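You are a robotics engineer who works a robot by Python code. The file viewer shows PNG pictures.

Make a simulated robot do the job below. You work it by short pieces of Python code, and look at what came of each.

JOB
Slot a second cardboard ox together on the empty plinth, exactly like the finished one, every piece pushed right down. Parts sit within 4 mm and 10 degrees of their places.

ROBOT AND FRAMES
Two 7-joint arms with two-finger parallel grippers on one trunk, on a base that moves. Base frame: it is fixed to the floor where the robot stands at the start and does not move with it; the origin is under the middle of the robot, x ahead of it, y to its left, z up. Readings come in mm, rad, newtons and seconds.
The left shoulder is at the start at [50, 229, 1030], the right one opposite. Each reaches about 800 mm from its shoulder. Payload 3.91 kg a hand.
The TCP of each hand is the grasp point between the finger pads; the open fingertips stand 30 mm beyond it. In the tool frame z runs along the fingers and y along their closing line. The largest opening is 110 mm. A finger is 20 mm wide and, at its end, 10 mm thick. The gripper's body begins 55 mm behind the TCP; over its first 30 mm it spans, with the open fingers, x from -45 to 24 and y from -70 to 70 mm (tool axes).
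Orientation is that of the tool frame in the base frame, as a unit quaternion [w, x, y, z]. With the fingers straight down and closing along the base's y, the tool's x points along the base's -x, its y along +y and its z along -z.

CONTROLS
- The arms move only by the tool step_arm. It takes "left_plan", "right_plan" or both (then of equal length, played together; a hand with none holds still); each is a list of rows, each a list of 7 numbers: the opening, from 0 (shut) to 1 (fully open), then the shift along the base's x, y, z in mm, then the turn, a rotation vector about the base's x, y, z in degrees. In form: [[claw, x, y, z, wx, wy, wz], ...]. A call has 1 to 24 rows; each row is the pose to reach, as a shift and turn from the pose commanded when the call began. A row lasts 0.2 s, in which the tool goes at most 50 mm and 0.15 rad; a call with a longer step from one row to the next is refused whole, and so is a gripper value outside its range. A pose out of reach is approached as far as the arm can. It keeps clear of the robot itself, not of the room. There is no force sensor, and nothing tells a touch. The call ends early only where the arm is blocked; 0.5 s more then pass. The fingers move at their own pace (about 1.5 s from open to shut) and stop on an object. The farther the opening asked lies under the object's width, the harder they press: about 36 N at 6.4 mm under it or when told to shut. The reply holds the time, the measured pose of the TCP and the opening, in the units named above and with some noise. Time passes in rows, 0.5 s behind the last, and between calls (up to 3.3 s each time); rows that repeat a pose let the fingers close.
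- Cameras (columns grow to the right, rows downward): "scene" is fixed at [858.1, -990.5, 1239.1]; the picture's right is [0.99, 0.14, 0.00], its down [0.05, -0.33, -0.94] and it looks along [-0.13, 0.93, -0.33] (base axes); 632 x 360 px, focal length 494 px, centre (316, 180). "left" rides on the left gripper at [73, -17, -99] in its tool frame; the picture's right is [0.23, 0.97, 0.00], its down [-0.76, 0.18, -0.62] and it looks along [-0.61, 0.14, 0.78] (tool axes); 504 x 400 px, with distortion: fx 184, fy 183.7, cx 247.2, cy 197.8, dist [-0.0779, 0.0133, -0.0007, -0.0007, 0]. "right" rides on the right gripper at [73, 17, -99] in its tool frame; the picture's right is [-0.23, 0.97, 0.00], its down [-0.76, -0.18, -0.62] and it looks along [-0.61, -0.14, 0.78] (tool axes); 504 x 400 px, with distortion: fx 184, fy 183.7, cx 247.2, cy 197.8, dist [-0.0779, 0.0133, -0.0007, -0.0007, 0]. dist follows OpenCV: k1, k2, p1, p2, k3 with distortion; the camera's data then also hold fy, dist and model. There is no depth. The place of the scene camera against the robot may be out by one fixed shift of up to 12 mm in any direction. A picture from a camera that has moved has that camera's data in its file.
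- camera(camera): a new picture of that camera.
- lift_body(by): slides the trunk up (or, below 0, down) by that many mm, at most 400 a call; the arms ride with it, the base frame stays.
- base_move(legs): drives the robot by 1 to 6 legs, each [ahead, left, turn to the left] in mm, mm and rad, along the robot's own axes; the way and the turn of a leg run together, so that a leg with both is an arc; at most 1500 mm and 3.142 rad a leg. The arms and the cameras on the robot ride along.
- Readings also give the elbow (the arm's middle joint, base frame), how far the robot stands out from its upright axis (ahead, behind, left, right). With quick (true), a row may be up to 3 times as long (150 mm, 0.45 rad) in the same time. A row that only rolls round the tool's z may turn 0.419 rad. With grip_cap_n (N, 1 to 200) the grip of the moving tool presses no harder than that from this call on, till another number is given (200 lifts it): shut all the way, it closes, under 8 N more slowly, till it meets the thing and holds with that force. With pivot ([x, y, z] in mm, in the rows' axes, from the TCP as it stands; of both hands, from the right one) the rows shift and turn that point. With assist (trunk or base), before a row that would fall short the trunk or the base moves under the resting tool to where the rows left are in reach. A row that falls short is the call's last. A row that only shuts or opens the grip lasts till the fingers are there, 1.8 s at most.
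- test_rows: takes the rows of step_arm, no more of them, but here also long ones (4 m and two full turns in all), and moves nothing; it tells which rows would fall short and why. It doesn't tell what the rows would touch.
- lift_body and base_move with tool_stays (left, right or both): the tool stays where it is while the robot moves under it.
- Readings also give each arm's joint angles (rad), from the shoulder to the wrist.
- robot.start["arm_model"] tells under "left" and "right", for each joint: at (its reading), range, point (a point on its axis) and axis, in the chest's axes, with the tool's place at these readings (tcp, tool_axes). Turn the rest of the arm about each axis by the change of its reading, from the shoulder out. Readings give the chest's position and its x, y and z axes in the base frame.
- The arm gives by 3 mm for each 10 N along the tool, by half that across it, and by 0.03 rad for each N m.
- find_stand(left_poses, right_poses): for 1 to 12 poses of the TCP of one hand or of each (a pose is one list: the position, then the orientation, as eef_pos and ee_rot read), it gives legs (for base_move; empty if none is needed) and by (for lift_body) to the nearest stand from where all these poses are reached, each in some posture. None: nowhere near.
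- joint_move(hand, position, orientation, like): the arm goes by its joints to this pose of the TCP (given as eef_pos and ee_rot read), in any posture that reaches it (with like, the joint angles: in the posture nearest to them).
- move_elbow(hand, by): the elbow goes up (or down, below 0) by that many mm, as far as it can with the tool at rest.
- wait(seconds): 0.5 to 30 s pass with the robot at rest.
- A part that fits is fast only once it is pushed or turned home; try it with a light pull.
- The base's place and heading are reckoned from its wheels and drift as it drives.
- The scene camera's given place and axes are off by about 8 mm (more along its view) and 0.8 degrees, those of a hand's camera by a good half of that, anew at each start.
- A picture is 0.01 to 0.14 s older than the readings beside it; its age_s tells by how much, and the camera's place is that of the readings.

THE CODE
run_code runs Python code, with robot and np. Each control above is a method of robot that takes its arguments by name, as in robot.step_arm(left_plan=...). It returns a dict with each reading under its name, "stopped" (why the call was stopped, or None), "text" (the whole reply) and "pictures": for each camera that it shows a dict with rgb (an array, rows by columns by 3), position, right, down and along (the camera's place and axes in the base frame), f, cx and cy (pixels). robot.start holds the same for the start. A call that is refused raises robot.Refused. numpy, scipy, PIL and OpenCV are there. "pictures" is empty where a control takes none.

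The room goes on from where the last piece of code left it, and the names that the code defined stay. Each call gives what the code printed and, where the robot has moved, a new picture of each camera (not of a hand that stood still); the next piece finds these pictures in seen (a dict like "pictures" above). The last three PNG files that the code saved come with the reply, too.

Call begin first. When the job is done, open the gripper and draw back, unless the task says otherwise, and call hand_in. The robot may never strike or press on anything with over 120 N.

Request:
begin()

```text
The code runs in /workdir/runs/start0.
time: 0.0
left_eef_pos: [310.4, 168.1, 1048.1]
left_ee_rot: [-0.001, -0.001, 1.0, 0.001]
left_gripper_width: 110.1
left_joint angles: [1.838, 0.77, -1.098, 2.096, -1.03, 2.011, -1.642]
left_elbow: [274.8, 432.2, 1100.6]
right_eef_pos: [333.7, -112.9, 1096.5]
right_ee_rot: [0.0, 0.0, 1.0, 0.001]
right_gripper_width: 110.3
right_joint angles: [1.997, 0.559, -1.189, 1.847, -1.005, 2.011, -1.651]
right_elbow: [295.3, -375.2, 1147.6]
trunk travel left (down, up): [-250.0, 253.0]
robot x, y, heading: [2.4, 0.3, -0.002]
stands out: [379.0, 295.0, 501.0, 444.0]
chest position: [0.6, 0.1, 1030.1]
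chest axes: [[1.0, 0.0, 0.0], [0.0, 1.0, 0.0], [0.0, 0.0, 1.0]]
at 0 s; pictures: scene, right, left
```

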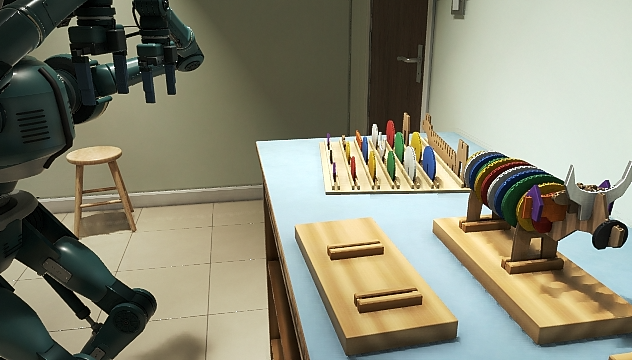

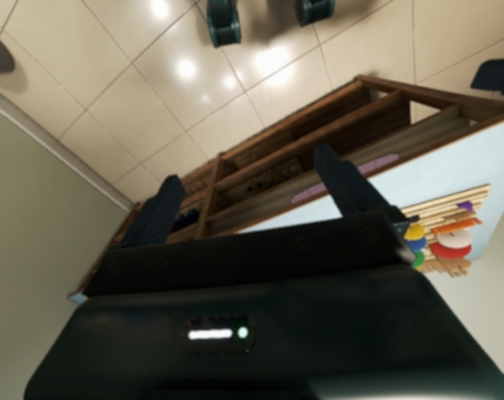

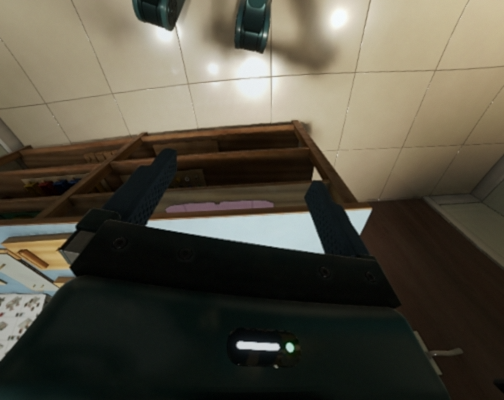

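```python
import cv2, json
from PIL import Image
print(robot.start.keys())
print(robot.start['arm_model'])
p=robot.start['pictures']
for k in p:
    print(k,{a:b for a,b in p[k].items() if a!='rgb'})
im=p['scene']['rgb']
def save(im,name,s=1,box=None):
    if box is not None:
        im=im[box[1]:box[3],box[0]:box[2]]
    im=cv2.resize(np.ascontiguousarray(im),None,fx=s,fy=s,interpolation=cv2.INTER_CUBIC)
    Image.fromarray(im).save(name)
save(im,'a.png',6,(300,100,490,210))
save(im,'b.png',5,(420,130,632,360))
save(im,'c.png',5,(280,200,480,360))
```

```text
dict_keys(['stopped', 'text', 'time', 'left_eef_pos', 'left_ee_rot', 'left_gripper_width', 'left_joint angles', 'left_elbow', 'right_eef_pos', 'right_ee_rot', 'right_gripper_width', 'right_joint angles', 'right_elbow', 'trunk travel left (down, up)', 'robot x, y, heading', 'stands out', 'chest position', 'chest axes', 'pictures', 'arm_model'])
{'left': {'at': [1.83766, 0.76917, -1.09834, 2.09701, -1.0294, 2.00992, -1.64183], 'range': [[-1.15192, 2.96706], [-0.40143, 2.56563], [-2.56563, 2.56563], [0.03491, 2.51327], [-2.86234, 2.86234], [-2.00713, 2.00713], [-3.00197, 3.00197]], 'point': [[50.0, 164.6, 0.0], [50.0, 229.0, 0.0], [114.5, 293.7, 17.6], [274.4, 431.8, 70.8], [297.4, 350.8, 121.0], [310.6, 166.7, 207.8], [310.6, 166.6, 152.8]], 'axis': [[0.0, -1.0, 0.0], [-0.2637, 0.0, 0.9646], [-0.693, -0.6956, -0.1894], [0.5401, -0.3269, -0.7755], [-0.0649, 0.9026, -0.4256], [0.9974, 0.0716, -0.0001], [0.0001, 0.0005, 1.0]], 'slides': [False, False, False, False, False, False, False], 'tcp': [310.6, 166.6, 17.8], 'tool_axes': [[-1.0, -0.0007, 0.0001], [-0.0007, 1.0, -0.0005], [-0.0001, -0.0005, -1.0]]}, 'right': {'at': [1.99596, 0.55868, -1.18857, 1.84621, -1.00601, 2.00992, -1.65108], 'range': [[-1.15192, 2.96706],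 [-0.40143, 2.56563], [-2.56563, 2.56563], [0.03491, 2.51327], [-2.86234, 2.86234], [-2.00713, 2.00713], [-3.00197, 3.00197]], 'point': [[50.0, -164.6, 0.0], [50.0, -229.0, 0.0], [121.8, -278.3, 32.5], [295.3, -377.6, 119.3], [318.8, -297.0, 169.9], [333.8, -113.2, 257.1], [333.8, -113.0, 202.1]], 'axis': [[0.0, -1.0, 0.0], [0.4124, 0.0, -0.911], [0.7725, -0.5301, 0.3497], [-0.5628, -0.3163, 0.7637], [0.0731, 0.9012, 0.4271], [-0.9967, 0.0809, -0.0001], [0.0002, 0.0021, -1.0]], 'slides': [False, False, False, False, False, False, False], 'tcp': [333.8, -112.8, 67.1], 'tool_axes': [[-1.0, 0.0006, -0.0002], [0.0006, 1.0, 0.0021], [0.0002, 0.0021, -1.0]]}}
scene {'position': array([ 858.1, -990.5, 1239.1]), 'right': array([0.9904, 0.1383, 0.    ]), 'down': array([ 0.0458, -0.3282, -0.9435]), 'along': array([-0.1304,  0.9344, -0.3314]), 'f': 494.5, 'cx': 316.0, 'cy': 180.0, 'age_s': 0.024}
right {'position': array([ 260.3,  -96.4, 1195.3]), 'right': array([0.2266, 0.974 , 0.0015]), 'down': array([ 0.7618, -0.1782,  0.6228]), 'along': array([ 0.6069, -0.1401, -0.7824]), 'f': 184.0, 'cx': 247.2, 'cy': 197.8, 'fy': 183.7, 'dist': array([-0.0779,  0.0133, -0.0007, -0.0007,  0.    ]), 'model': 'radial', 'age_s': 0.015}
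left {'position': array([ 235.6,  149.5, 1146. ]), 'right': array([-0.2286,  0.9735, -0.0013]), 'down': array([0.7616, 0.1797, 0.6226]), 'along': array([ 0.6064,  0.1414, -0.7825]), 'f': 184.0, 'cx': 247.2, 'cy': 197.8, 'fy': 183.7, 'dist': array([-0.0779,  0.0133, -0.0007, -0.0007,  0.    ]), 'model': 'radial', 'age_s': 0.044}
at 0 s; pictures: a.png, b.png, c.png
```

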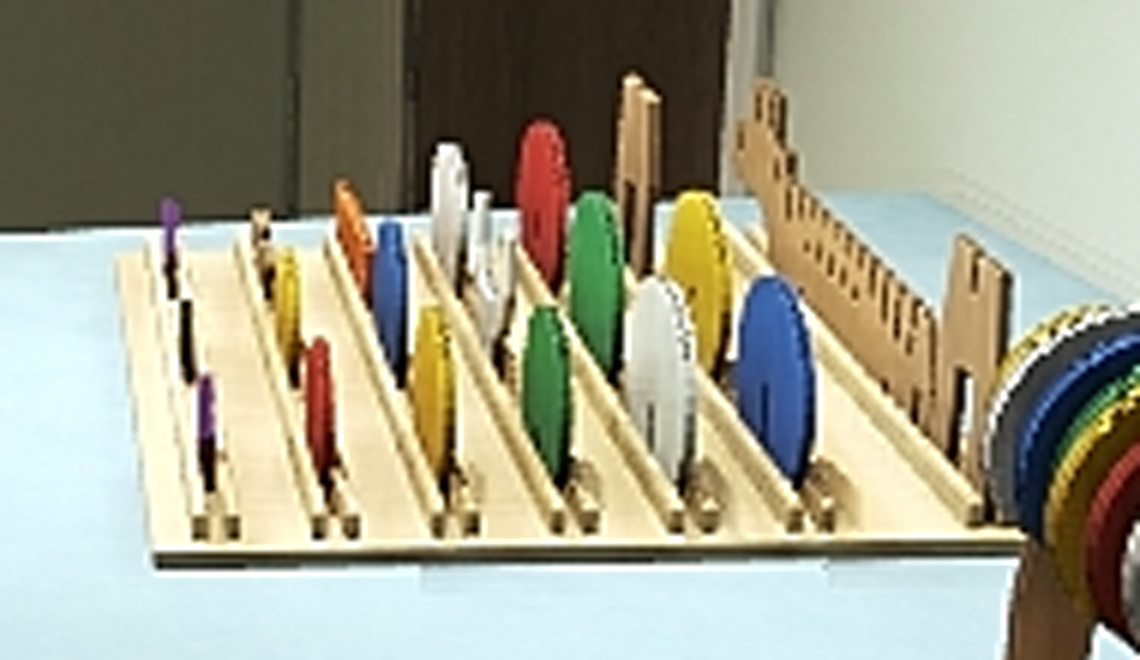

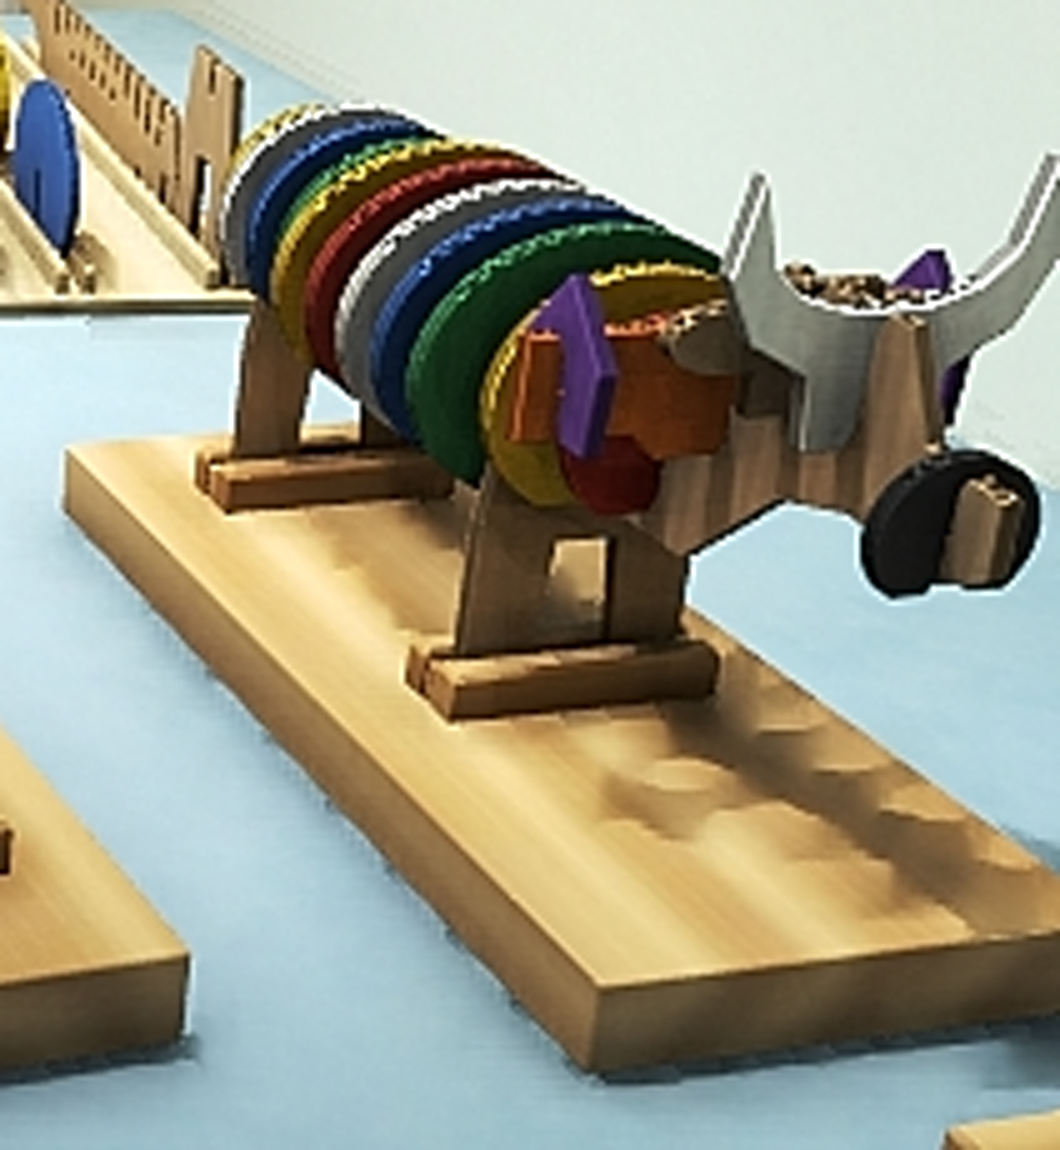

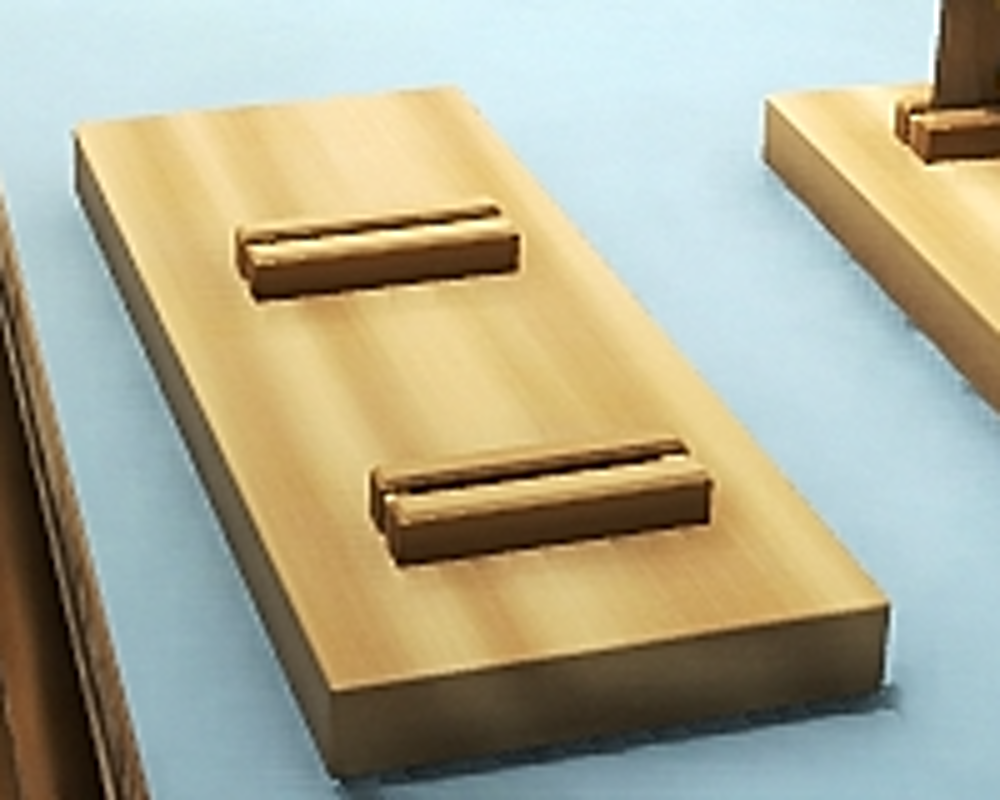

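```python
from scipy.spatial.transform import Rotation as Rot
import time, pickle, os
np.set_printoptions(precision=2,suppress=True,linewidth=160)
def Kof(p): return np.array([[p['f'],0,p['cx']],[0,p.get('fy',p['f']),p['cy']],[0,0,1.]])
def Dof(p): return np.array(p.get('dist',np.zeros(5)),float)
def Rof(p):
    R=np.array([p['right'],p['down'],p['along']],float).T
    u,s,vt=np.linalg.svd(R); return u@vt
def ray(p,uv):
    uv=np.array(uv,float).reshape(-1,1,2)
    n=cv2.undistortPointsIter(uv,Kof(p),Dof(p),None,None,(cv2.TERM_CRITERIA_COUNT|cv2.TERM_CRITERIA_EPS,50,1e-9)).reshape(-1,2)
    d=np.c_[n,np.ones(len(n))]@Rof(p).T
    d/=np.linalg.norm(d,axis=1)[:,None]
    return d if len(d)>1 else d[0]
def proj(p,X):
    X=np.array(X,float); one=X.ndim==1
    Xc=(X.reshape(-1,3)-p['position'])@Rof(p)
    x=Xc[:,0]/Xc[:,2]; y=Xc[:,1]/Xc[:,2]
    k1,k2,p1,p2,k3=Dof(p); r2=x*x+y*y
    f=1+k1*r2+k2*r2*r2+k3*r2**3
    xd=x*f+2*p1*x*y+p2*(r2+2*x*x); yd=y*f+p1*(r2+2*y*y)+2*p2*x*y
    K=Kof(p); o=np.c_[K[0,0]*xd+K[0,2],K[1,1]*yd+K[1,2]]
    return o[0] if one else o
def hit(p,uv,val,ax=2):
    d=ray(p,uv); o=np.array(p['position'],float)
    t=(val-o[ax])/d[...,ax]
    return o+d*np.array(t)[...,None]
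def tri(obs):
    A=np.zeros((3,3));b=np.zeros(3)
    for p,uv in obs:
        d=ray(p,uv);M=np.eye(3)-np.outer(d,d);A+=M;b+=M@p['position']
    X=np.linalg.solve(A,b)
    return X,[np.round(proj(p,X)-uv,1) for p,uv in obs]
P0=robot.start['pictures']
print(tri([(P0['scene'],(256,141.5)),(P0['left'],(371,208))]))
print(tri([(P0['scene'],(319.5,142.5)),(P0['right'],(490,184))]))
for z in (750,800,850):
    print(z,hit(P0['scene'],[(256,141.5),(300,360),(319.5,142.5),(326,193),(470,191),(295,238),(346,355),(458,338),(432,231),(539,344)],z))
```

```text
(array([450.7 , 511.65, 824.89]), [array([-0.7,  1. ]), array([0.5, 1.6])])
(array([658.1 , 497.46, 829.07]), [array([-1.1,  2.2]), array([2.8, 2.2])])
750 [[ 376.12  798.    750.  ]
 [ 752.42 -403.08  750.  ]
 [ 619.22  817.04  750.  ]
 [ 708.14  284.57  750.  ]
 [1106.56  356.1   750.  ]
 [ 673.18   -5.72  750.  ]
 [ 818.29 -382.76  750.  ]
 [ 988.4  -318.69  750.  ]
 [ 979.73   73.96  750.  ]
 [1109.66 -316.46  750.  ]]
800 [[ 425.4   615.17  800.  ]
 [ 763.22 -463.13  800.  ]
 [ 643.64  632.26  800.  ]
 [ 723.47  154.22  800.  ]
 [1081.16  218.44  800.  ]
 [ 692.09 -106.39  800.  ]
 [ 822.36 -444.89  800.  ]
 [ 975.08 -387.37  800.  ]
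 [ 967.29  -34.86  800.  ]
 [1083.94 -385.37  800.  ]]
850 [[ 474.67  432.33  850.  ]
 [ 774.03 -523.18  850.  ]
 [ 668.06  447.48  850.  ]
 [ 738.8    23.87  850.  ]
 [1055.76   80.78  850.  ]
 [ 710.99 -207.06  850.  ]
 [ 826.43 -507.02  850.  ]
 [ 961.76 -456.05  850.  ]
 [ 954.86 -143.68  850.  ]
 [1058.22 -454.27  850.  ]]
at 0 s; pictures: none, as the robot has not moved
```

```python
print(os.cpu_count())
print(tri([(P0['right'],(226,42)),(P0['left'],(156,24))]))
print(tri([(P0['right'],(316,19)),(P0['left'],(252,48))]))
rs=[robot.camera(camera='left') for i in range(6)]
print(rs[0]['text'])
print(rs[0].keys())
for r in rs: print(r.get('left_eef_pos'),r.get('left_ee_rot'),r['pictures']['left']['position'],np.array(r['pictures']['left']['along'])*100)
save(P0['scene']['rgb'],'a.png',2)
```

```text
2
(array([ 202.85, -155.56,  381.61]), [array([0.6, 1.6]), array([-0.3, -2. ])])
(array([202.76, 157.92, 370.56]), [array([0.1, 0.7]), array([ 0.1, -0.7])])
taken
dict_keys(['stopped', 'text', 'taken', 'pictures'])
None None [ 235.6  149.5 1146. ] [ 60.64  14.14 -78.25]
None None [ 235.6  149.5 1146. ] [ 60.64  14.14 -78.25]
None None [ 235.6  149.5 1146. ] [ 60.64  14.14 -78.25]
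None None [ 235.6  149.5 1146. ] [ 60.64  14.14 -78.25]
None None [ 235.6  149.5 1146. ] [ 60.64  14.14 -78.25]
None None [ 235.6  149.5 1146. ] [ 60.64  14.14 -78.25]
at 0 s; pictures: a.png
```

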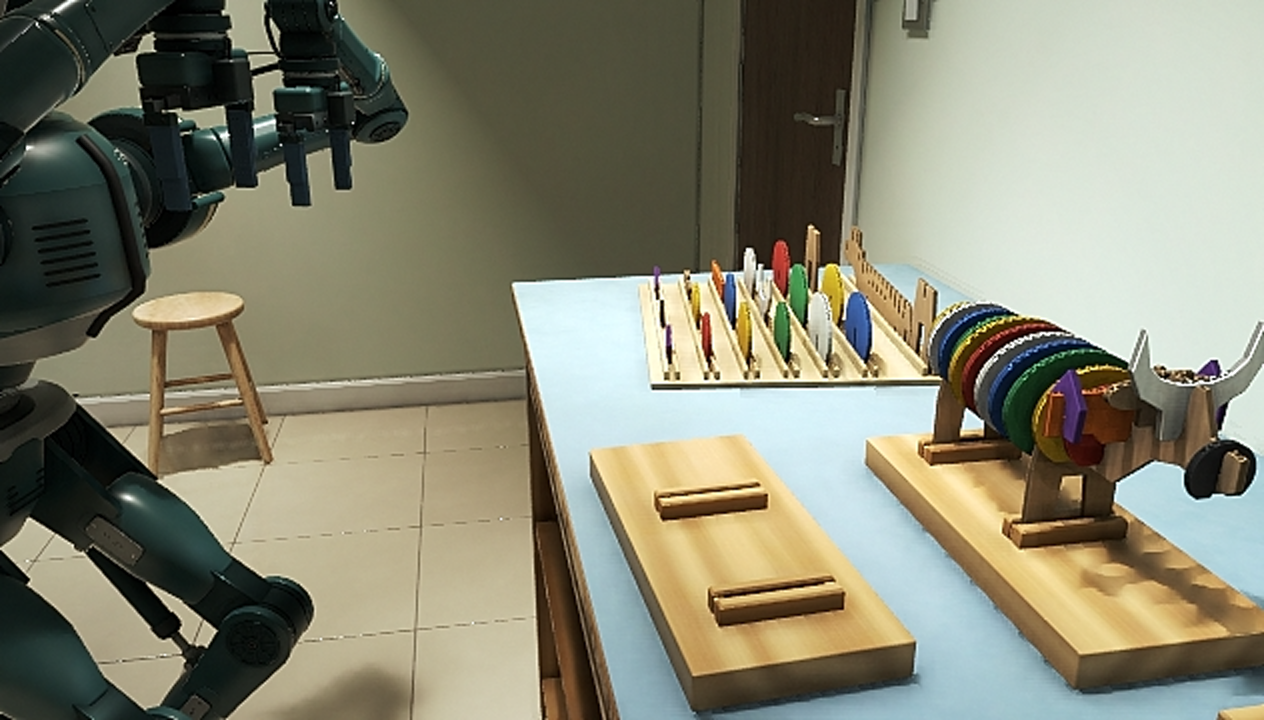

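```python
S={}
def upd(r):
    for k,v in r.items():
        if k not in('pictures','text'): S[k]=v
    if r.get('stopped'): print('STOPPED:',r['stopped'])
    return r
r=upd(robot.lift_body(by=220)); print(r['text'])
r=upd(robot.base_move(legs=[[0,0,0.307]])); print(r['text'])
```

```text
time: 3.3
left_eef_pos: [310.3, 166.5, 1267.8]
left_ee_rot: [-0.001, -0.001, 1.0, 0.001]
left_gripper_width: 110.1
left_joint angles: [1.841, 0.768, -1.1, 2.094, -1.026, 2.011, -1.642]
left_elbow: [274.3, 432.5, 1320.8]
right_eef_pos: [334.7, -113.3, 1316.2]
right_ee_rot: [0.0, 0.0, 1.0, 0.001]
right_gripper_width: 110.3
right_joint angles: [1.998, 0.559, -1.19, 1.843, -1.004, 2.011, -1.653]
right_elbow: [292.4, -378.2, 1370.3]
trunk travel left (down, up): [-470.0, 33.0]
robot x, y, heading: [2.4, 0.3, -0.002]
stands out: [379.0, 295.0, 501.0, 444.0]
chest position: [-0.6, -0.8, 1247.6]
chest axes: [[1.0, 0.0, -0.0001], [0.0, 1.0, 0.0], [0.0001, 0.0, 1.0]]
time: 4.8
left_eef_pos: [245.9, 251.5, 1268.4]
left_ee_rot: [0.0, -0.154, 0.988, 0.0]
left_gripper_width: 110.1
left_joint angles: [1.841, 0.768, -1.098, 2.094, -1.026, 2.011, -1.642]
left_elbow: [129.1, 495.2, 1319.8]
right_eef_pos: [353.2, -5.6, 1316.6]
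right_ee_rot: [-0.001, -0.154, 0.988, 0.001]
right_gripper_width: 110.3
right_joint angles: [2.0, 0.557, -1.19, 1.841, -1.004, 2.012, -1.653]
right_elbow: [394.5, -271.2, 1367.9]
trunk travel left (down, up): [-468.0, 35.0]
robot x, y, heading: [-4.7, -0.7, 0.305]
stands out: [379.0, 295.0, 500.0, 444.0]
chest position: [-0.5, -1.2, 1247.7]
chest axes: [[0.9527, 0.3041, 0.0], [-0.3041, 0.9527, 0.0004], [0.0002, -0.0004, 1.0]]
at 5 s; pictures: scene, right, left
```

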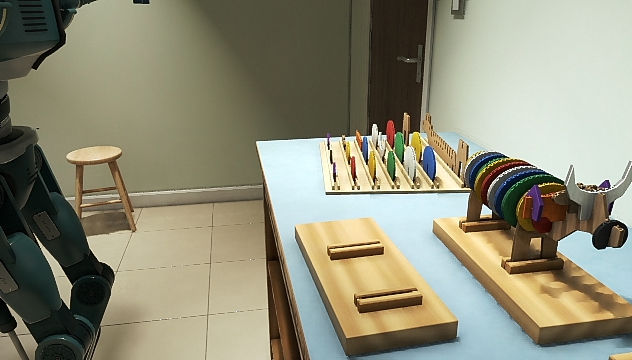

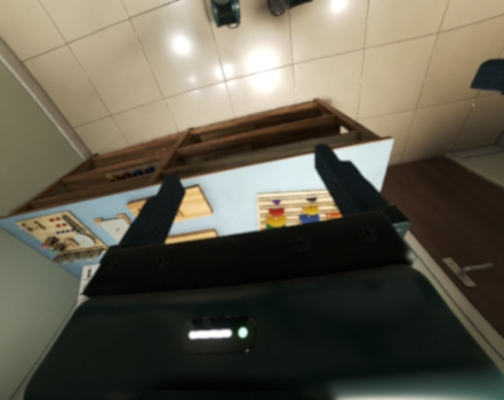

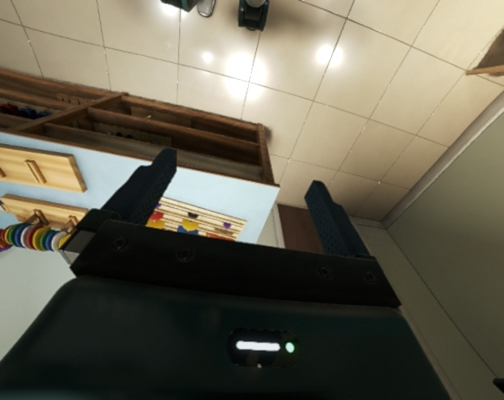

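```python
TH=0.307
RT=Rot.from_euler('z',TH).as_matrix()   # table axes in base
def T2B(x): return np.array(x,float)@RT.T
def B2T(x): return np.array(x,float)@RT
def q2R(q): return Rot.from_quat([q[1],q[2],q[3],q[0]]).as_matrix()
def R2q(R):
    q=Rot.from_matrix(R).as_quat(); return [float(q[3]),float(q[0]),float(q[1]),float(q[2])]
def Rz(a): return Rot.from_euler('z',a,degrees=True).as_matrix()
def Ry(a): return Rot.from_euler('y',a,degrees=True).as_matrix()
def Rx(a): return Rot.from_euler('x',a,degrees=True).as_matrix()
RD=np.diag([-1.,1,-1])
def Rtool(yaw=0,pitch=0,roll=0):
    # yaw relative to the table; pitch>0 fingers lean ahead (away from the camera side)
    return RT@Rz(yaw)@Ry(-pitch)@Rx(roll)@RD
def pose(h): return np.array(S[h+'_eef_pos'],float), q2R(S[h+'_ee_rot'])
GR={'left':1.0,'right':1.0}
def rel(h,dp,drv=(0,0,0),g=None,step=40.,astep=7.5,hold=0,**kw):
    dp=np.array(dp,float);drv=np.array(drv,float)
    if g is not None: GR[h]=float(g)
    n=int(max(1,np.ceil(np.linalg.norm(dp)/step),np.ceil(np.linalg.norm(drv)/astep)))
    done=0
    while done<n:
        m=min(24-hold,n-done)
        rows=[[GR[h]]+list(map(float,dp*(i+1)/n))+list(map(float,drv*(i+1)/n)) for i in range(m)]
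        done+=m
        if done==n: rows+=[rows[-1]]*hold
        r=upd(robot.step_arm(**{h+'_plan':rows},**kw))
        if r.get('stopped'): break
    return r
def go(h,p=None,R=None,g=None,**kw):
    p0,R0=pose(h)
    if p is None:p=p0
    if R is None:R=R0
    r=rel(h,np.array(p)-p0,Rot.from_matrix(R@R0.T).as_rotvec(degrees=True),g,**kw)
    p1,R1=pose(h)
    e=np.linalg.norm(p1-p); ea=np.degrees(Rot.from_matrix(R@R1.T).magnitude())
    if e>3 or ea>1.5: print('go miss',h,p1-p,round(ea,1))
    return r
AM=robot.start['arm_model']
def fk(h,q,full=False):
    m=AM[h];R=np.eye(3);t=np.zeros(3);pts=[];axs=[]
    for i in range(7):
        a=np.array(m['axis'][i]);a=a/np.linalg.norm(a);c=np.array(m['point'][i])
        pts.append(R@c+t);axs.append(R@a)
        Ri=Rot.from_rotvec(a*(q[i]-m['at'][i])).as_matrix()
        t=t+R@(c-Ri@c);R=R@Ri
    p=R@np.array(m['tcp'])+t;Ro=R@np.array(m['tool_axes']).T
    return (p,Ro,np.array(pts),np.array(axs)) if full else (p,Ro)
def chest(): return np.array(S['chest position']),np.array(S['chest axes']).T
def st(h='left'):
    p,R=pose(h); print(h,'T',B2T(p),'rpy',Rot.from_matrix(RT.T@R@RD.T).as_euler('ZYX',degrees=True),'w',S[h+'_gripper_width'],'q',S[h+'_joint angles'],'elb',B2T(S[h+'_elbow']))
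c,Rc=chest();p,R=fk('left',S['left_joint angles']);print(Rc@p+c,S['left_eef_pos'])
r=go('left',T2B([380,200,1250]),Rtool(0,-35)); st()
print(r['text']); print(r['pictures'].keys())
```

```text
[ 244.63  251.77 1266.89] [245.9, 251.5, 1268.4]
left T [ 380.21  201.63 1250.1 ] rpy [ 0.13 35.12 -0.07] w 110.1 q [2.162, 0.654, -1.944, 1.532, -0.641, 2.011, -2.231] elb [ 267.38  401.99 1387.2 ]
time: 6.5
left_eef_pos: [301.5, 307.1, 1250.1]
left_ee_rot: [-0.298, -0.147, 0.942, -0.047]
left_gripper_width: 110.1
left_joint angles: [2.162, 0.654, -1.944, 1.532, -0.641, 2.011, -2.231]
left_elbow: [133.4, 464.0, 1387.2]
right_eef_pos: [352.7, -5.6, 1316.9]
right_ee_rot: [-0.001, -0.154, 0.988, 0.001]
right_gripper_width: 110.3
right_joint angles: [2.0, 0.557, -1.19, 1.843, -1.004, 2.011, -1.653]
right_elbow: [397.8, -268.1, 1369.0]
left joints allow a turn about the tool's z of: [0.698, -5.585]
trunk travel left (down, up): [-468.0, 35.0]
robot x, y, heading: [-4.7, -0.7, 0.305]
stands out: [548.0, 295.0, 475.0, 443.0]
chest position: [0.7, -0.9, 1250.0]
chest axes: [[0.9525, 0.3045, 0.0], [-0.3045, 0.9525, -0.0001], [-0.0001, 0.0001, 1.0]]
dict_keys([])
at 6 s; pictures: scene, left
```

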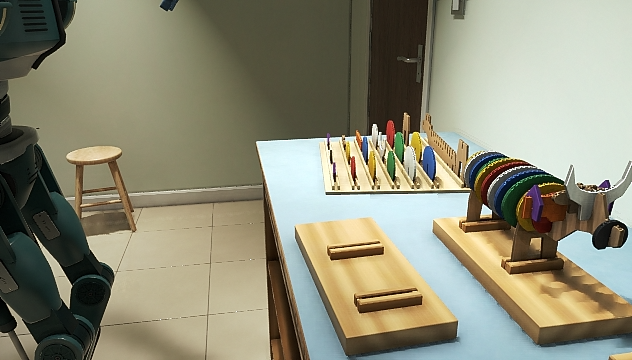

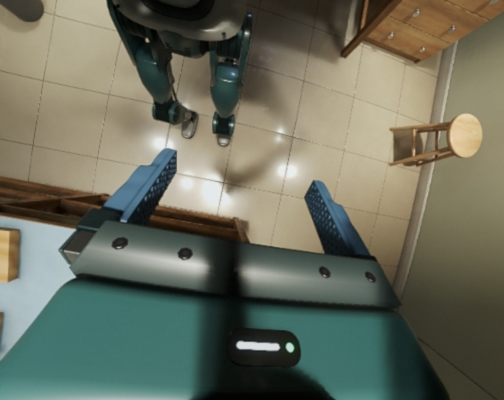

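```python
pl=seen['left']
print(B2T(hit(pl,[(224,146),(189,139)],10)))
print(B2T(hit(pl,[(224,136),(165,124)],420)))
print(B2T(hit(pl,[(245,221),(100,197),(0,180)],30)))
r=go('left',T2B([330,200,1250]),Rtool(0,0)); st()
r=upd(robot.base_move(legs=[[300,0,0]])); print(r['text'])
```

```text
[[ 103.4   139.64   10.  ]
 [ 105.96 -112.65   10.  ]]
[[ 136.17  143.96  420.  ]
 [ 138.75 -150.57  420.  ]]
[[  615.98   392.04    30.  ]
 [  624.12  -643.12    30.  ]
 [  631.64 -1325.81    30.  ]]
left T [ 330.17  199.97 1249.7 ] rpy [ 0.02 -0.02  0.11] w 110.1 q [2.398, 0.915, -1.843, 2.094, -0.951, 1.679, -2.0] elb [ 191.01  464.18 1396.6 ]
time: 10.4
left_eef_pos: [538.9, 379.6, 1249.0]
left_ee_rot: [0.001, -0.151, 0.989, 0.002]
left_gripper_width: 110.1
left_joint angles: [2.398, 0.915, -1.841, 2.094, -0.951, 1.679, -2.0]
left_elbow: [328.4, 587.9, 1397.6]
right_eef_pos: [635.9, 82.5, 1316.2]
right_ee_rot: [0.0, -0.152, 0.988, 0.001]
right_gripper_width: 110.3
right_joint angles: [1.998, 0.559, -1.19, 1.843, -1.004, 2.011, -1.653]
right_elbow: [678.2, -181.8, 1370.7]
trunk travel left (down, up): [-469.0, 34.0]
robot x, y, heading: [284.2, 86.4, 0.302]
stands out: [379.0, 295.0, 527.0, 444.0]
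chest position: [283.8, 90.9, 1248.7]
chest axes: [[0.9543, 0.2988, -0.0004], [-0.2988, 0.9543, 0.0], [0.0004, 0.0001, 1.0]]
at 10 s; pictures: scene, right, left
```

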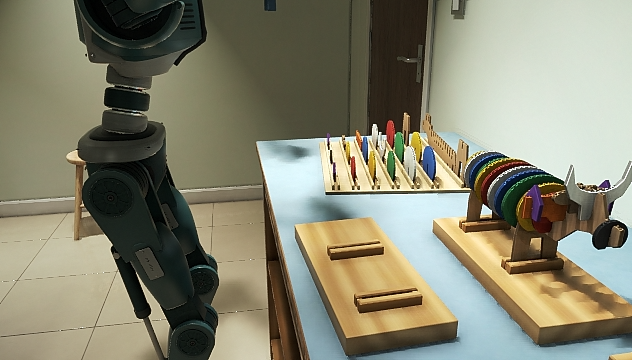

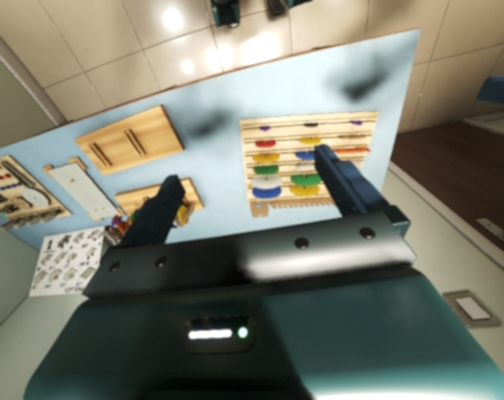

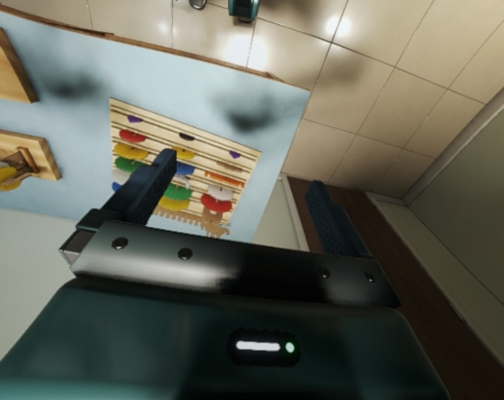

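```python
DB=[]
def snap(h='left',tag='',n=1):
    r=upd(robot.wait(seconds=0.5))
    ps=[robot.camera(camera=h)['pictures'][h] for i in range(n)]
    p=dict(ps[0])
    if n>1: p['rgb']=np.clip(np.mean([q['rgb'].astype(np.float32) for q in ps],0)+.5,0,255).astype(np.uint8)
    p['tp'],p['tR']=pose(h); p['h']=h; p['tag']=tag; p['w']=S[h+'_gripper_width']; p['base']=list(S['robot x, y, heading']); p['q']=list(S[h+'_joint angles']); p['chest']=chest()
    p['id']=len(DB); DB.append(p); return p
r=upd(robot.base_move(legs=[[70,-100,0]])); print(S['robot x, y, heading'])
go('left',T2B([800,90,1130]),Rtool(0,10)); st()
a=snap(n=1); b=snap(n=1); c=snap(n=4)
print(np.std(a['rgb'].astype(float)-b['rgb']), a['position'],b['position'],c['position'],a['tp'],b['tp'],c['tp'])
x=robot.camera(camera='left')['pictures']['left']; y=robot.camera(camera='left')['pictures']['left']
print(np.std(x['rgb'].astype(float)-y['rgb']))
print(a['tR'].T@(a['position']-a['tp']), a['tR'].T@Rof(a))
save(c['rgb'],'a.png',3,(0,0,504,280))
```

```text
STOPPED: stopped in leg 1: the robot was blocked (the scanner: something stands in the base's way); the commanded pose is now the measured one
[290.6, 82.4, 0.303]
left T [ 802.13   90.42 1128.8 ] rpy [-0.28 -9.64  0.04] w 110.1 q [2.021, 0.461, -1.957, 1.653, -1.332, 1.304, -2.032] elb [ 612.57  342.6  1365.7 ]
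5.877768581751577 [ 655.6  285.1 1214.9] [ 655.6  285.2 1215. ] [ 655.7  285.2 1215. ] [ 737.   328.7 1129. ] [ 737.   328.7 1129.1] [ 737.1  328.8 1129. ]
3.560990774118407
[ 74.86 -17.54 -99.97] [[ 0.23 -0.76 -0.61]
 [ 0.97  0.18  0.14]
 [-0.   -0.62  0.78]]
at 16 s; pictures: scene, right, left, a.png
```

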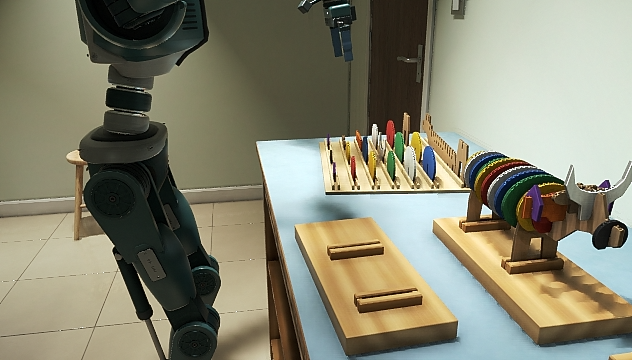

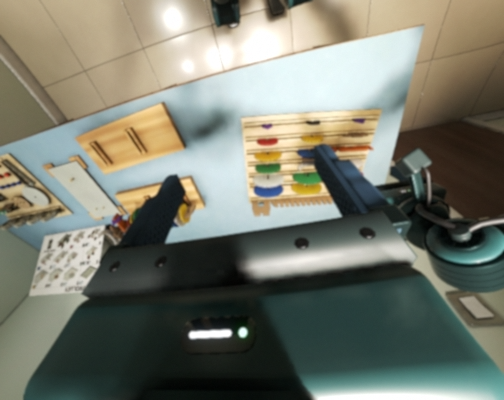

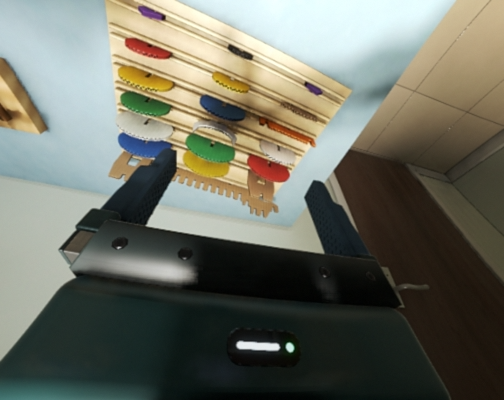

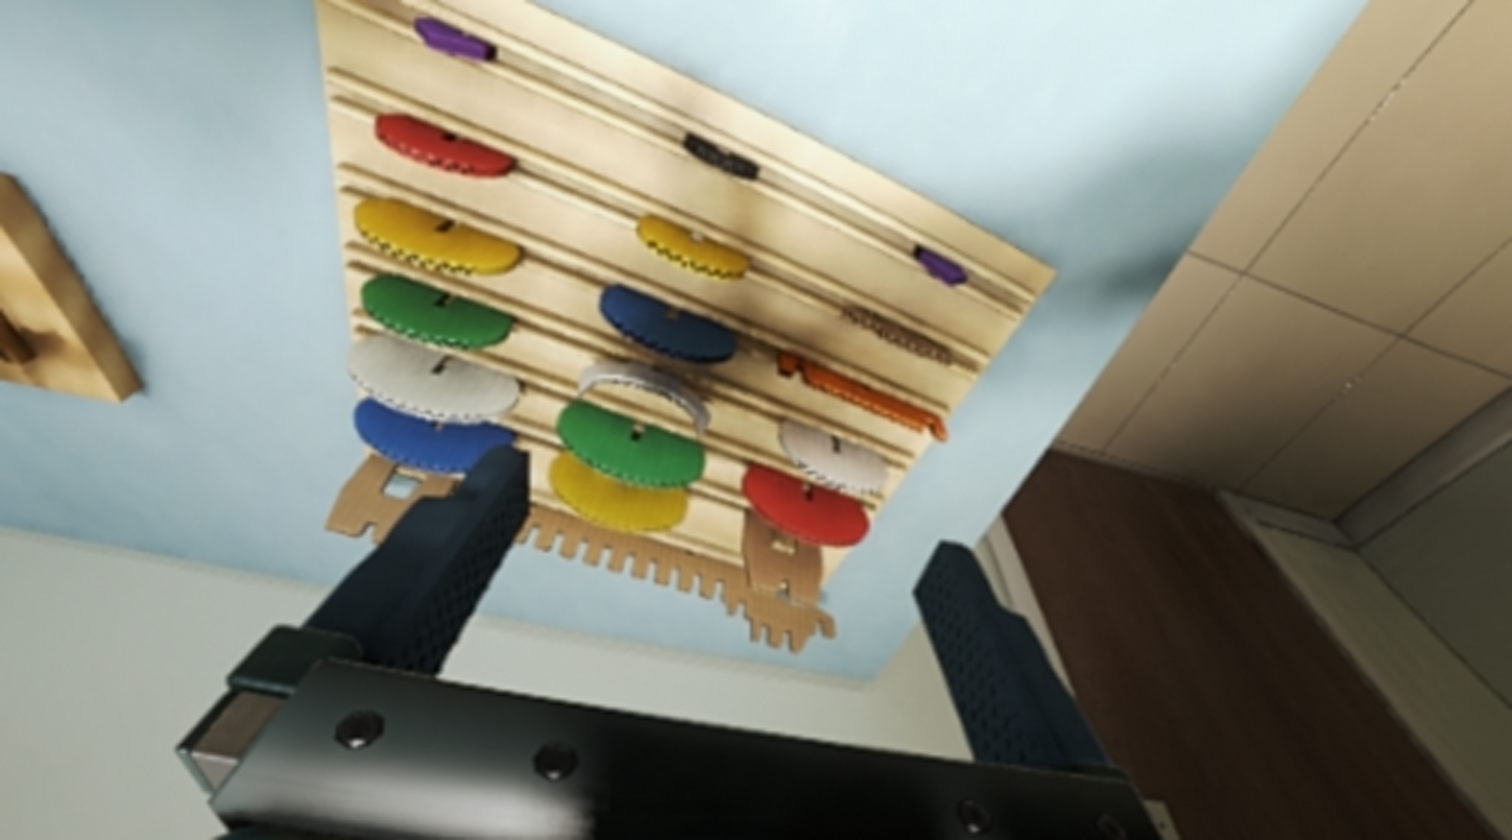

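```python
p=DB[-1]
print(B2T(hit(p,np.array([(1057,272),(315,0),(350,330),(820,595)])/3,833)))
print(B2T(hit(P0['scene'],[(319.5,142.5),(326,192),(470,189)],833)))
print(B2T(hit(P0['scene'],[(295,226),(372,218),(346,338),(457,320),(433,220),(539,327)],852)))
LO={h:np.array(AM[h]['range'])[:,0] for h in AM}; HI={h:np.array(AM[h]['range'])[:,1] for h in AM}
def rodr(a,t):
    K=np.array([[0,-a[2],a[1]],[a[2],0,-a[0]],[-a[1],a[0],0]]); return np.eye(3)+np.sin(t)*K+(1-np.cos(t))*K@K
AX={h:np.array(AM[h]['axis'])/np.linalg.norm(AM[h]['axis'],axis=1)[:,None] for h in AM}; PT={h:np.array(AM[h]['point']) for h in AM}
def fk(h,q,full=False):
    m=AM[h];R=np.eye(3);t=np.zeros(3);pts=[];axs=[]
    for i in range(7):
        a=AX[h][i];c=PT[h][i]
        pts.append(R@c+t);axs.append(R@a)
        Ri=rodr(a,q[i]-m['at'][i]); t=t+R@(c-Ri@c);R=R@Ri
    p=R@np.array(m['tcp'])+t;Ro=R@np.array(m['tool_axes']).T
    return (p,Ro,np.array(pts),np.array(axs)) if full else (p,Ro)
def ik(h,p,R,q0,it=60,mar=0.03):
    q=np.array(q0,float)
    for k in range(it):
        pp,RR,pts,axs=fk(h,q,True)
        e=np.r_[(p-pp)/300,cv2.Rodrigues(R@RR.T)[0].ravel()]
        if np.linalg.norm(e)<1e-3: return q,True
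        J=np.r_[np.cross(axs,pp-pts).T/300,axs.T]
        dq=J.T@np.linalg.solve(J@J.T+1e-3*np.eye(6),e)
        fr=~(((q<=LO[h]+mar+1e-6)&(dq<0))|((q>=HI[h]-mar-1e-6)&(dq>0)))
        J=J*fr; dq=J.T@np.linalg.solve(J@J.T+1e-3*np.eye(6),e)
        q=np.clip(q+dq/max(1,np.abs(dq).max()/0.4),LO[h]+mar,HI[h]-mar)
    return q,False
def reach(stand,pT,R,h='left'):
    u,v,hd,z=stand
    Rc=RT@Rz(hd);c=T2B([u,v,z])
    return ik(h,Rc.T@(T2B(pT)-c),Rc.T@R,[2.0,0.8,-1.6,1.5,-1.2,1.4,-1.0])
for stand in [(300,-150,-78,1200),(300,-50,-60,1200),(300,0,-78,1200),(300,100,-78,1200)]:
    print(stand)
    for u in (750,850,950,1040):
        print(u,''.join('X' if reach(stand,(u,v,930),Rtool(-98))[1] else '.' for v in range(-700,301,50)),''.join('X' if reach(stand,(u-50,v,1030),Rtool(0))[1] else '.' for v in range(-700,301,50)))
```

```text
[[ 779.03  279.69  833.  ]
 [ 747.58 -153.94  833.  ]
 [ 925.97 -182.27  833.  ]
 [1111.07  231.61  833.  ]]
[[ 783.13  287.06  833.  ]
 [ 721.11 -150.29  833.  ]
 [1059.3  -187.52  833.  ]]
[[ 621.17 -365.99  852.  ]
 [ 773.03 -354.27  852.  ]
 [ 641.05 -704.62  852.  ]
 [ 792.51 -692.62  852.  ]
 [ 885.9  -383.09  852.  ]
 [ 889.46 -724.27  852.  ]]
(300, -150, -78, 1200)
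750 ...XXXXXXXX.XXXXX.... XXXXXXXX...........XX
850 .........XXXXXXXXX... XXXXXXXXXXXX.........
950 .........XXXXXXXXXXX. ..XXXXXXXXXXX........
1040 .........XXXXXXXXX... ...XXXXXXXXXXXXX.....
(300, -50, -60, 1200)
750 .......XXXX..XXXXXXXX ...XXXXXXXXX.........
850 ...............XXXXXX ....XXXXXXXXXXXXX....
950 ..............XXXXXXX .....XXXXXXXXXXXXXXX.
1040 ..............XXXXXXX .......XXXXXXXXXXXXX.
(300, 0, -78, 1200)
750 ......XXXXXXXX.XXXXX. ...XXXXXXXX..........
850 ............XXXXXXXXX ...XXXXXXXXXXXX......
950 ............XXXXXXXXX .....XXXXXXXXXXX.....
1040 ............XXXXXXXXX ......XXXXXXXXXXXXX..
(300, 100, -78, 1200)
750 ........XXXXXXXX.XXXX .....XXXXXXXX........
850 ..............XXXXXXX .....XXXXXXXXXXXX....
950 ..............XXXXXXX .......XXXXXXXXXXX...
1040 ..............XXXXXXX ........XXXXXXXXXXXXX
at 16 s; pictures: none, as the robot has not moved
```

```python
go('left',T2B([680,200,1250]),Rtool(0,0)); st()
def bpos():
    x,y,h=S['robot x, y, heading']; t=B2T([x,y,0]); return np.array([t[0],t[1],np.degrees(h-TH)])
r=upd(robot.base_move(legs=[[-120,0,0],[0,0,-np.pi/2]])); print(bpos())
r=upd(robot.base_move(legs=[[0,100,0]])); print(bpos()); print(r['text'])
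```

```text
go miss left [-1.37 -1.15  2.8 ] 0.5
left T [ 678.35  199.32 1252.8 ] rpy [ 0.02 -0.47  0.04] w 110.1 q [2.346, 0.866, -1.862, 1.939, -1.012, 1.689, -2.105] elb [ 510.66  446.35 1394.4 ]
[186.83  -4.99 -90.18]
[286.69  -8.33 -90.01]
time: 24.2
left_eef_pos: [582.5, -215.5, 1251.9]
left_ee_rot: [0.002, 0.59, 0.808, 0.002]
left_gripper_width: 110.1
left_joint angles: [2.342, 0.86, -1.864, 1.932, -1.009, 1.691, -2.107]
left_elbow: [766.3, 19.1, 1395.1]
right_eef_pos: [264.8, -271.2, 1317.7]
right_ee_rot: [0.001, 0.592, 0.806, 0.001]
right_gripper_width: 110.3
right_joint angles: [2.0, 0.559, -1.19, 1.843, -1.004, 2.011, -1.653]
right_elbow: [1.8, -315.2, 1367.6]
trunk travel left (down, up): [-469.0, 34.0]
robot x, y, heading: [275.8, 78.7, -1.264]
stands out: [423.0, 295.0, 518.0, 444.0]
chest position: [271.5, 81.4, 1248.6]
chest axes: [[0.3, -0.9539, 0.0], [0.9539, 0.3, 0.0006], [-0.0005, -0.0002, 1.0]]
at 24 s; pictures: scene, right, left
```

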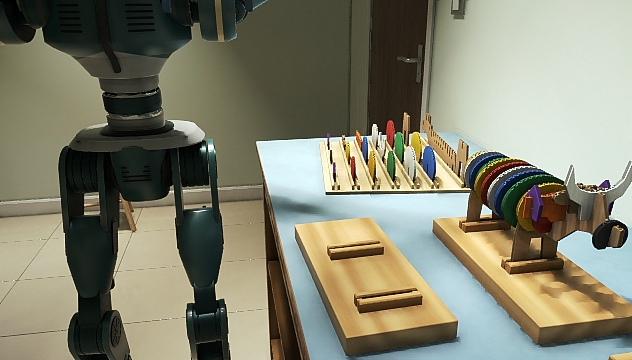

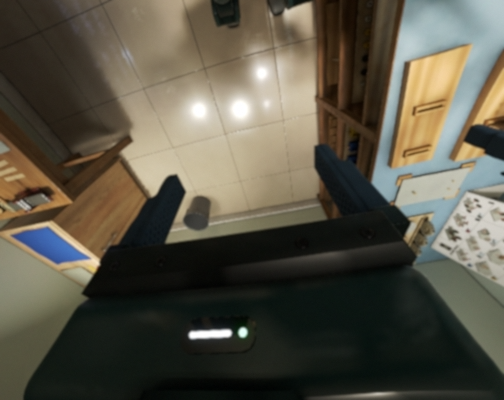

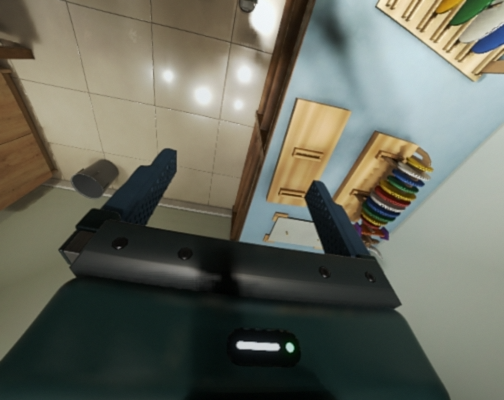

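```python
def goT(u,v,z,yaw=0,pitch=0,roll=0,h='left',**kw): return go(h,T2B([u,v,z]),Rtool(yaw,pitch,roll),**kw)
r=upd(robot.base_move(legs=[[200,10,0]])); print(bpos())
goT(800,-540,1200,-45); st(); 
goT(850,-540,1150,0,10); st(); a=snap(n=4,tag='ox')
def show(p,name='a.png',s=3,box=(0,0,504,270),flip=False):
    im=p['rgb'][box[1]:box[3],box[0]:box[2]]
    if flip: im=im[::-1,::-1]
    save(im,name,s)
show(a)
```

```text
[ 291.86 -204.78  -90.07]
go miss left [-9.08 -4.81 -0.5 ] 1.3
left T [ 789.89 -541.84 1199.5 ] rpy [-46.3   -0.06  -0.22] w 110.1 q [2.347, 1.571, -1.895, 1.775, -1.471, 2.009, -2.152] elb [ 834.75 -272.92 1257.9 ]
left T [ 850.87 -540.4  1150.7 ] rpy [ 0.09 -9.98 -0.04] w 110.1 q [2.218, 1.648, -1.894, 1.761, -1.74, 1.915, -1.504] elb [ 834.47 -255.94 1239.6 ]
at 31 s; pictures: scene, right, left, a.png
```

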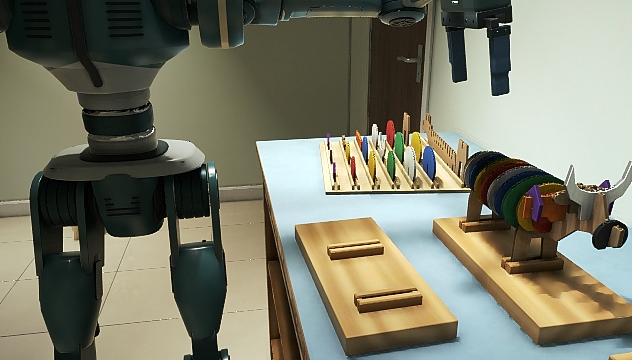

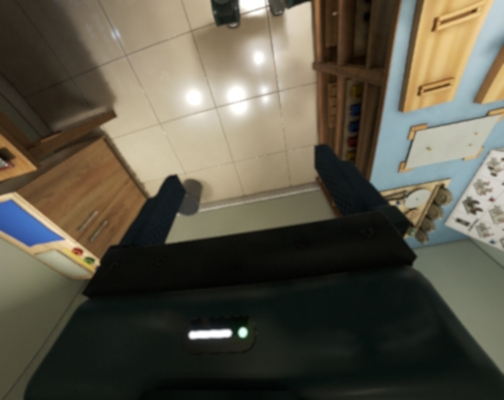

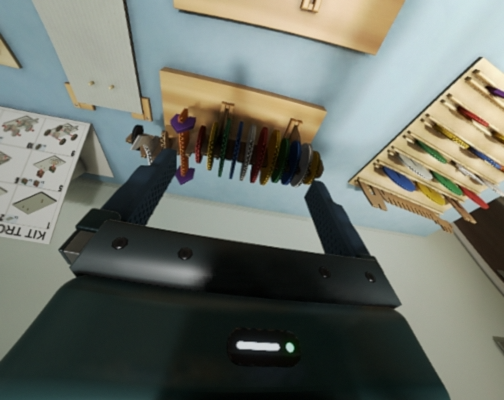

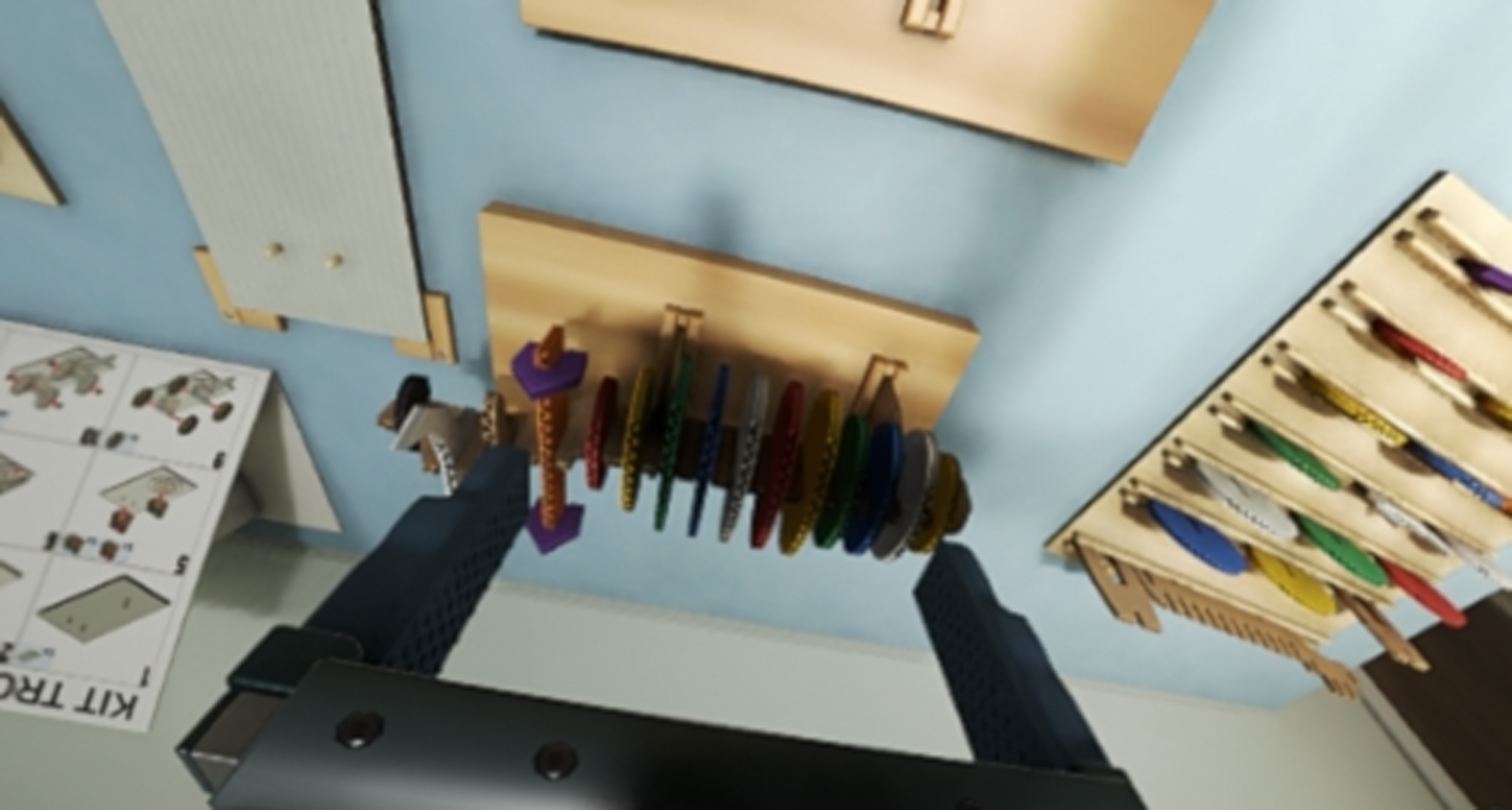

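```python
def mosaic(ps,name,s=1.5,cols=2,box=(0,0,504,270)):
    ims=[]
    for p in ps:
        im=cv2.resize(np.ascontiguousarray(p['rgb'][box[1]:box[3],box[0]:box[2]]),None,fx=s,fy=s,interpolation=cv2.INTER_CUBIC)
        cv2.putText(im,str(p.get('id','')),(5,22),0,0.7,(255,0,255),2); ims.append(im)
    while len(ims)%cols: ims.append(ims[0]*0)
    Image.fromarray(np.vstack([np.hstack(ims[i:i+cols]) for i in range(0,len(ims),cols)])).save(name)
print(B2T(tri([(P0['scene'],(571.5,165)),(a,(131,149))])[0]),B2T(tri([(P0['scene'],(433,220)),(a,(326,110))])[0]))
out=[]
for v in [(950,-520,1130,0,5,0),(950,-620,1140,0,10,0),(930,-430,1110,0,10,0),(850,-480,1080,0,30,0),(840,-560,1040,0,45,0),(830,-660,1040,0,45,0)]:
    r=goT(*v); st(); out.append(snap(n=4,tag='ox'))
mosaic(out,'a.png')
```

```text
[ 922.39 -682.32 1050.7 ] [ 881.83 -384.    852.6 ]
left T [ 948.85 -521.21 1130.7 ] rpy [-0.1  -5.05  0.38] w 110.1 q [2.178, 1.667, -1.868, 1.389, -1.773, 1.843, -1.883] elb [ 831.83 -253.01 1237.7 ]
left T [ 949.96 -619.65 1141.  ] rpy [ 0.32 -9.75 -0.03] w 110.1 q [2.035, 1.339, -1.902, 1.08, -1.703, 1.681, -1.859] elb [ 819.92 -339.24 1278.  ]
left T [ 929.98 -429.52 1109.2 ] rpy [ -0.38 -10.21  -0.04] w 110.1 q [1.963, 1.997, -1.63, 1.784, -1.85, 1.85, -1.852] elb [ 813.33 -154.2  1204.  ]
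left T [ 849.97 -479.38 1077.8 ] rpy [ -0.   -30.35  -0.24] w 110.1 q [1.747, 1.866, -1.716, 2.162, -2.112, 1.759, -1.33] elb [ 826.69 -189.49 1227.9 ]
left T [ 838.95 -557.5  1039.9 ] rpy [  0.43 -44.85  -0.22] w 110.1 q [1.585, 1.513, -1.834, 2.009, -2.353, 1.751, -1.037] elb [ 831.07 -293.15 1243.  ]
left T [ 831.18 -658.78 1040.2 ] rpy [ -0.12 -45.11   0.22] w 110.1 q [1.566, 1.194, -1.81, 1.632, -2.29, 1.7, -1.084] elb [ 803.   -390.63 1245.9 ]
at 42 s; pictures: scene, left, a.png
```

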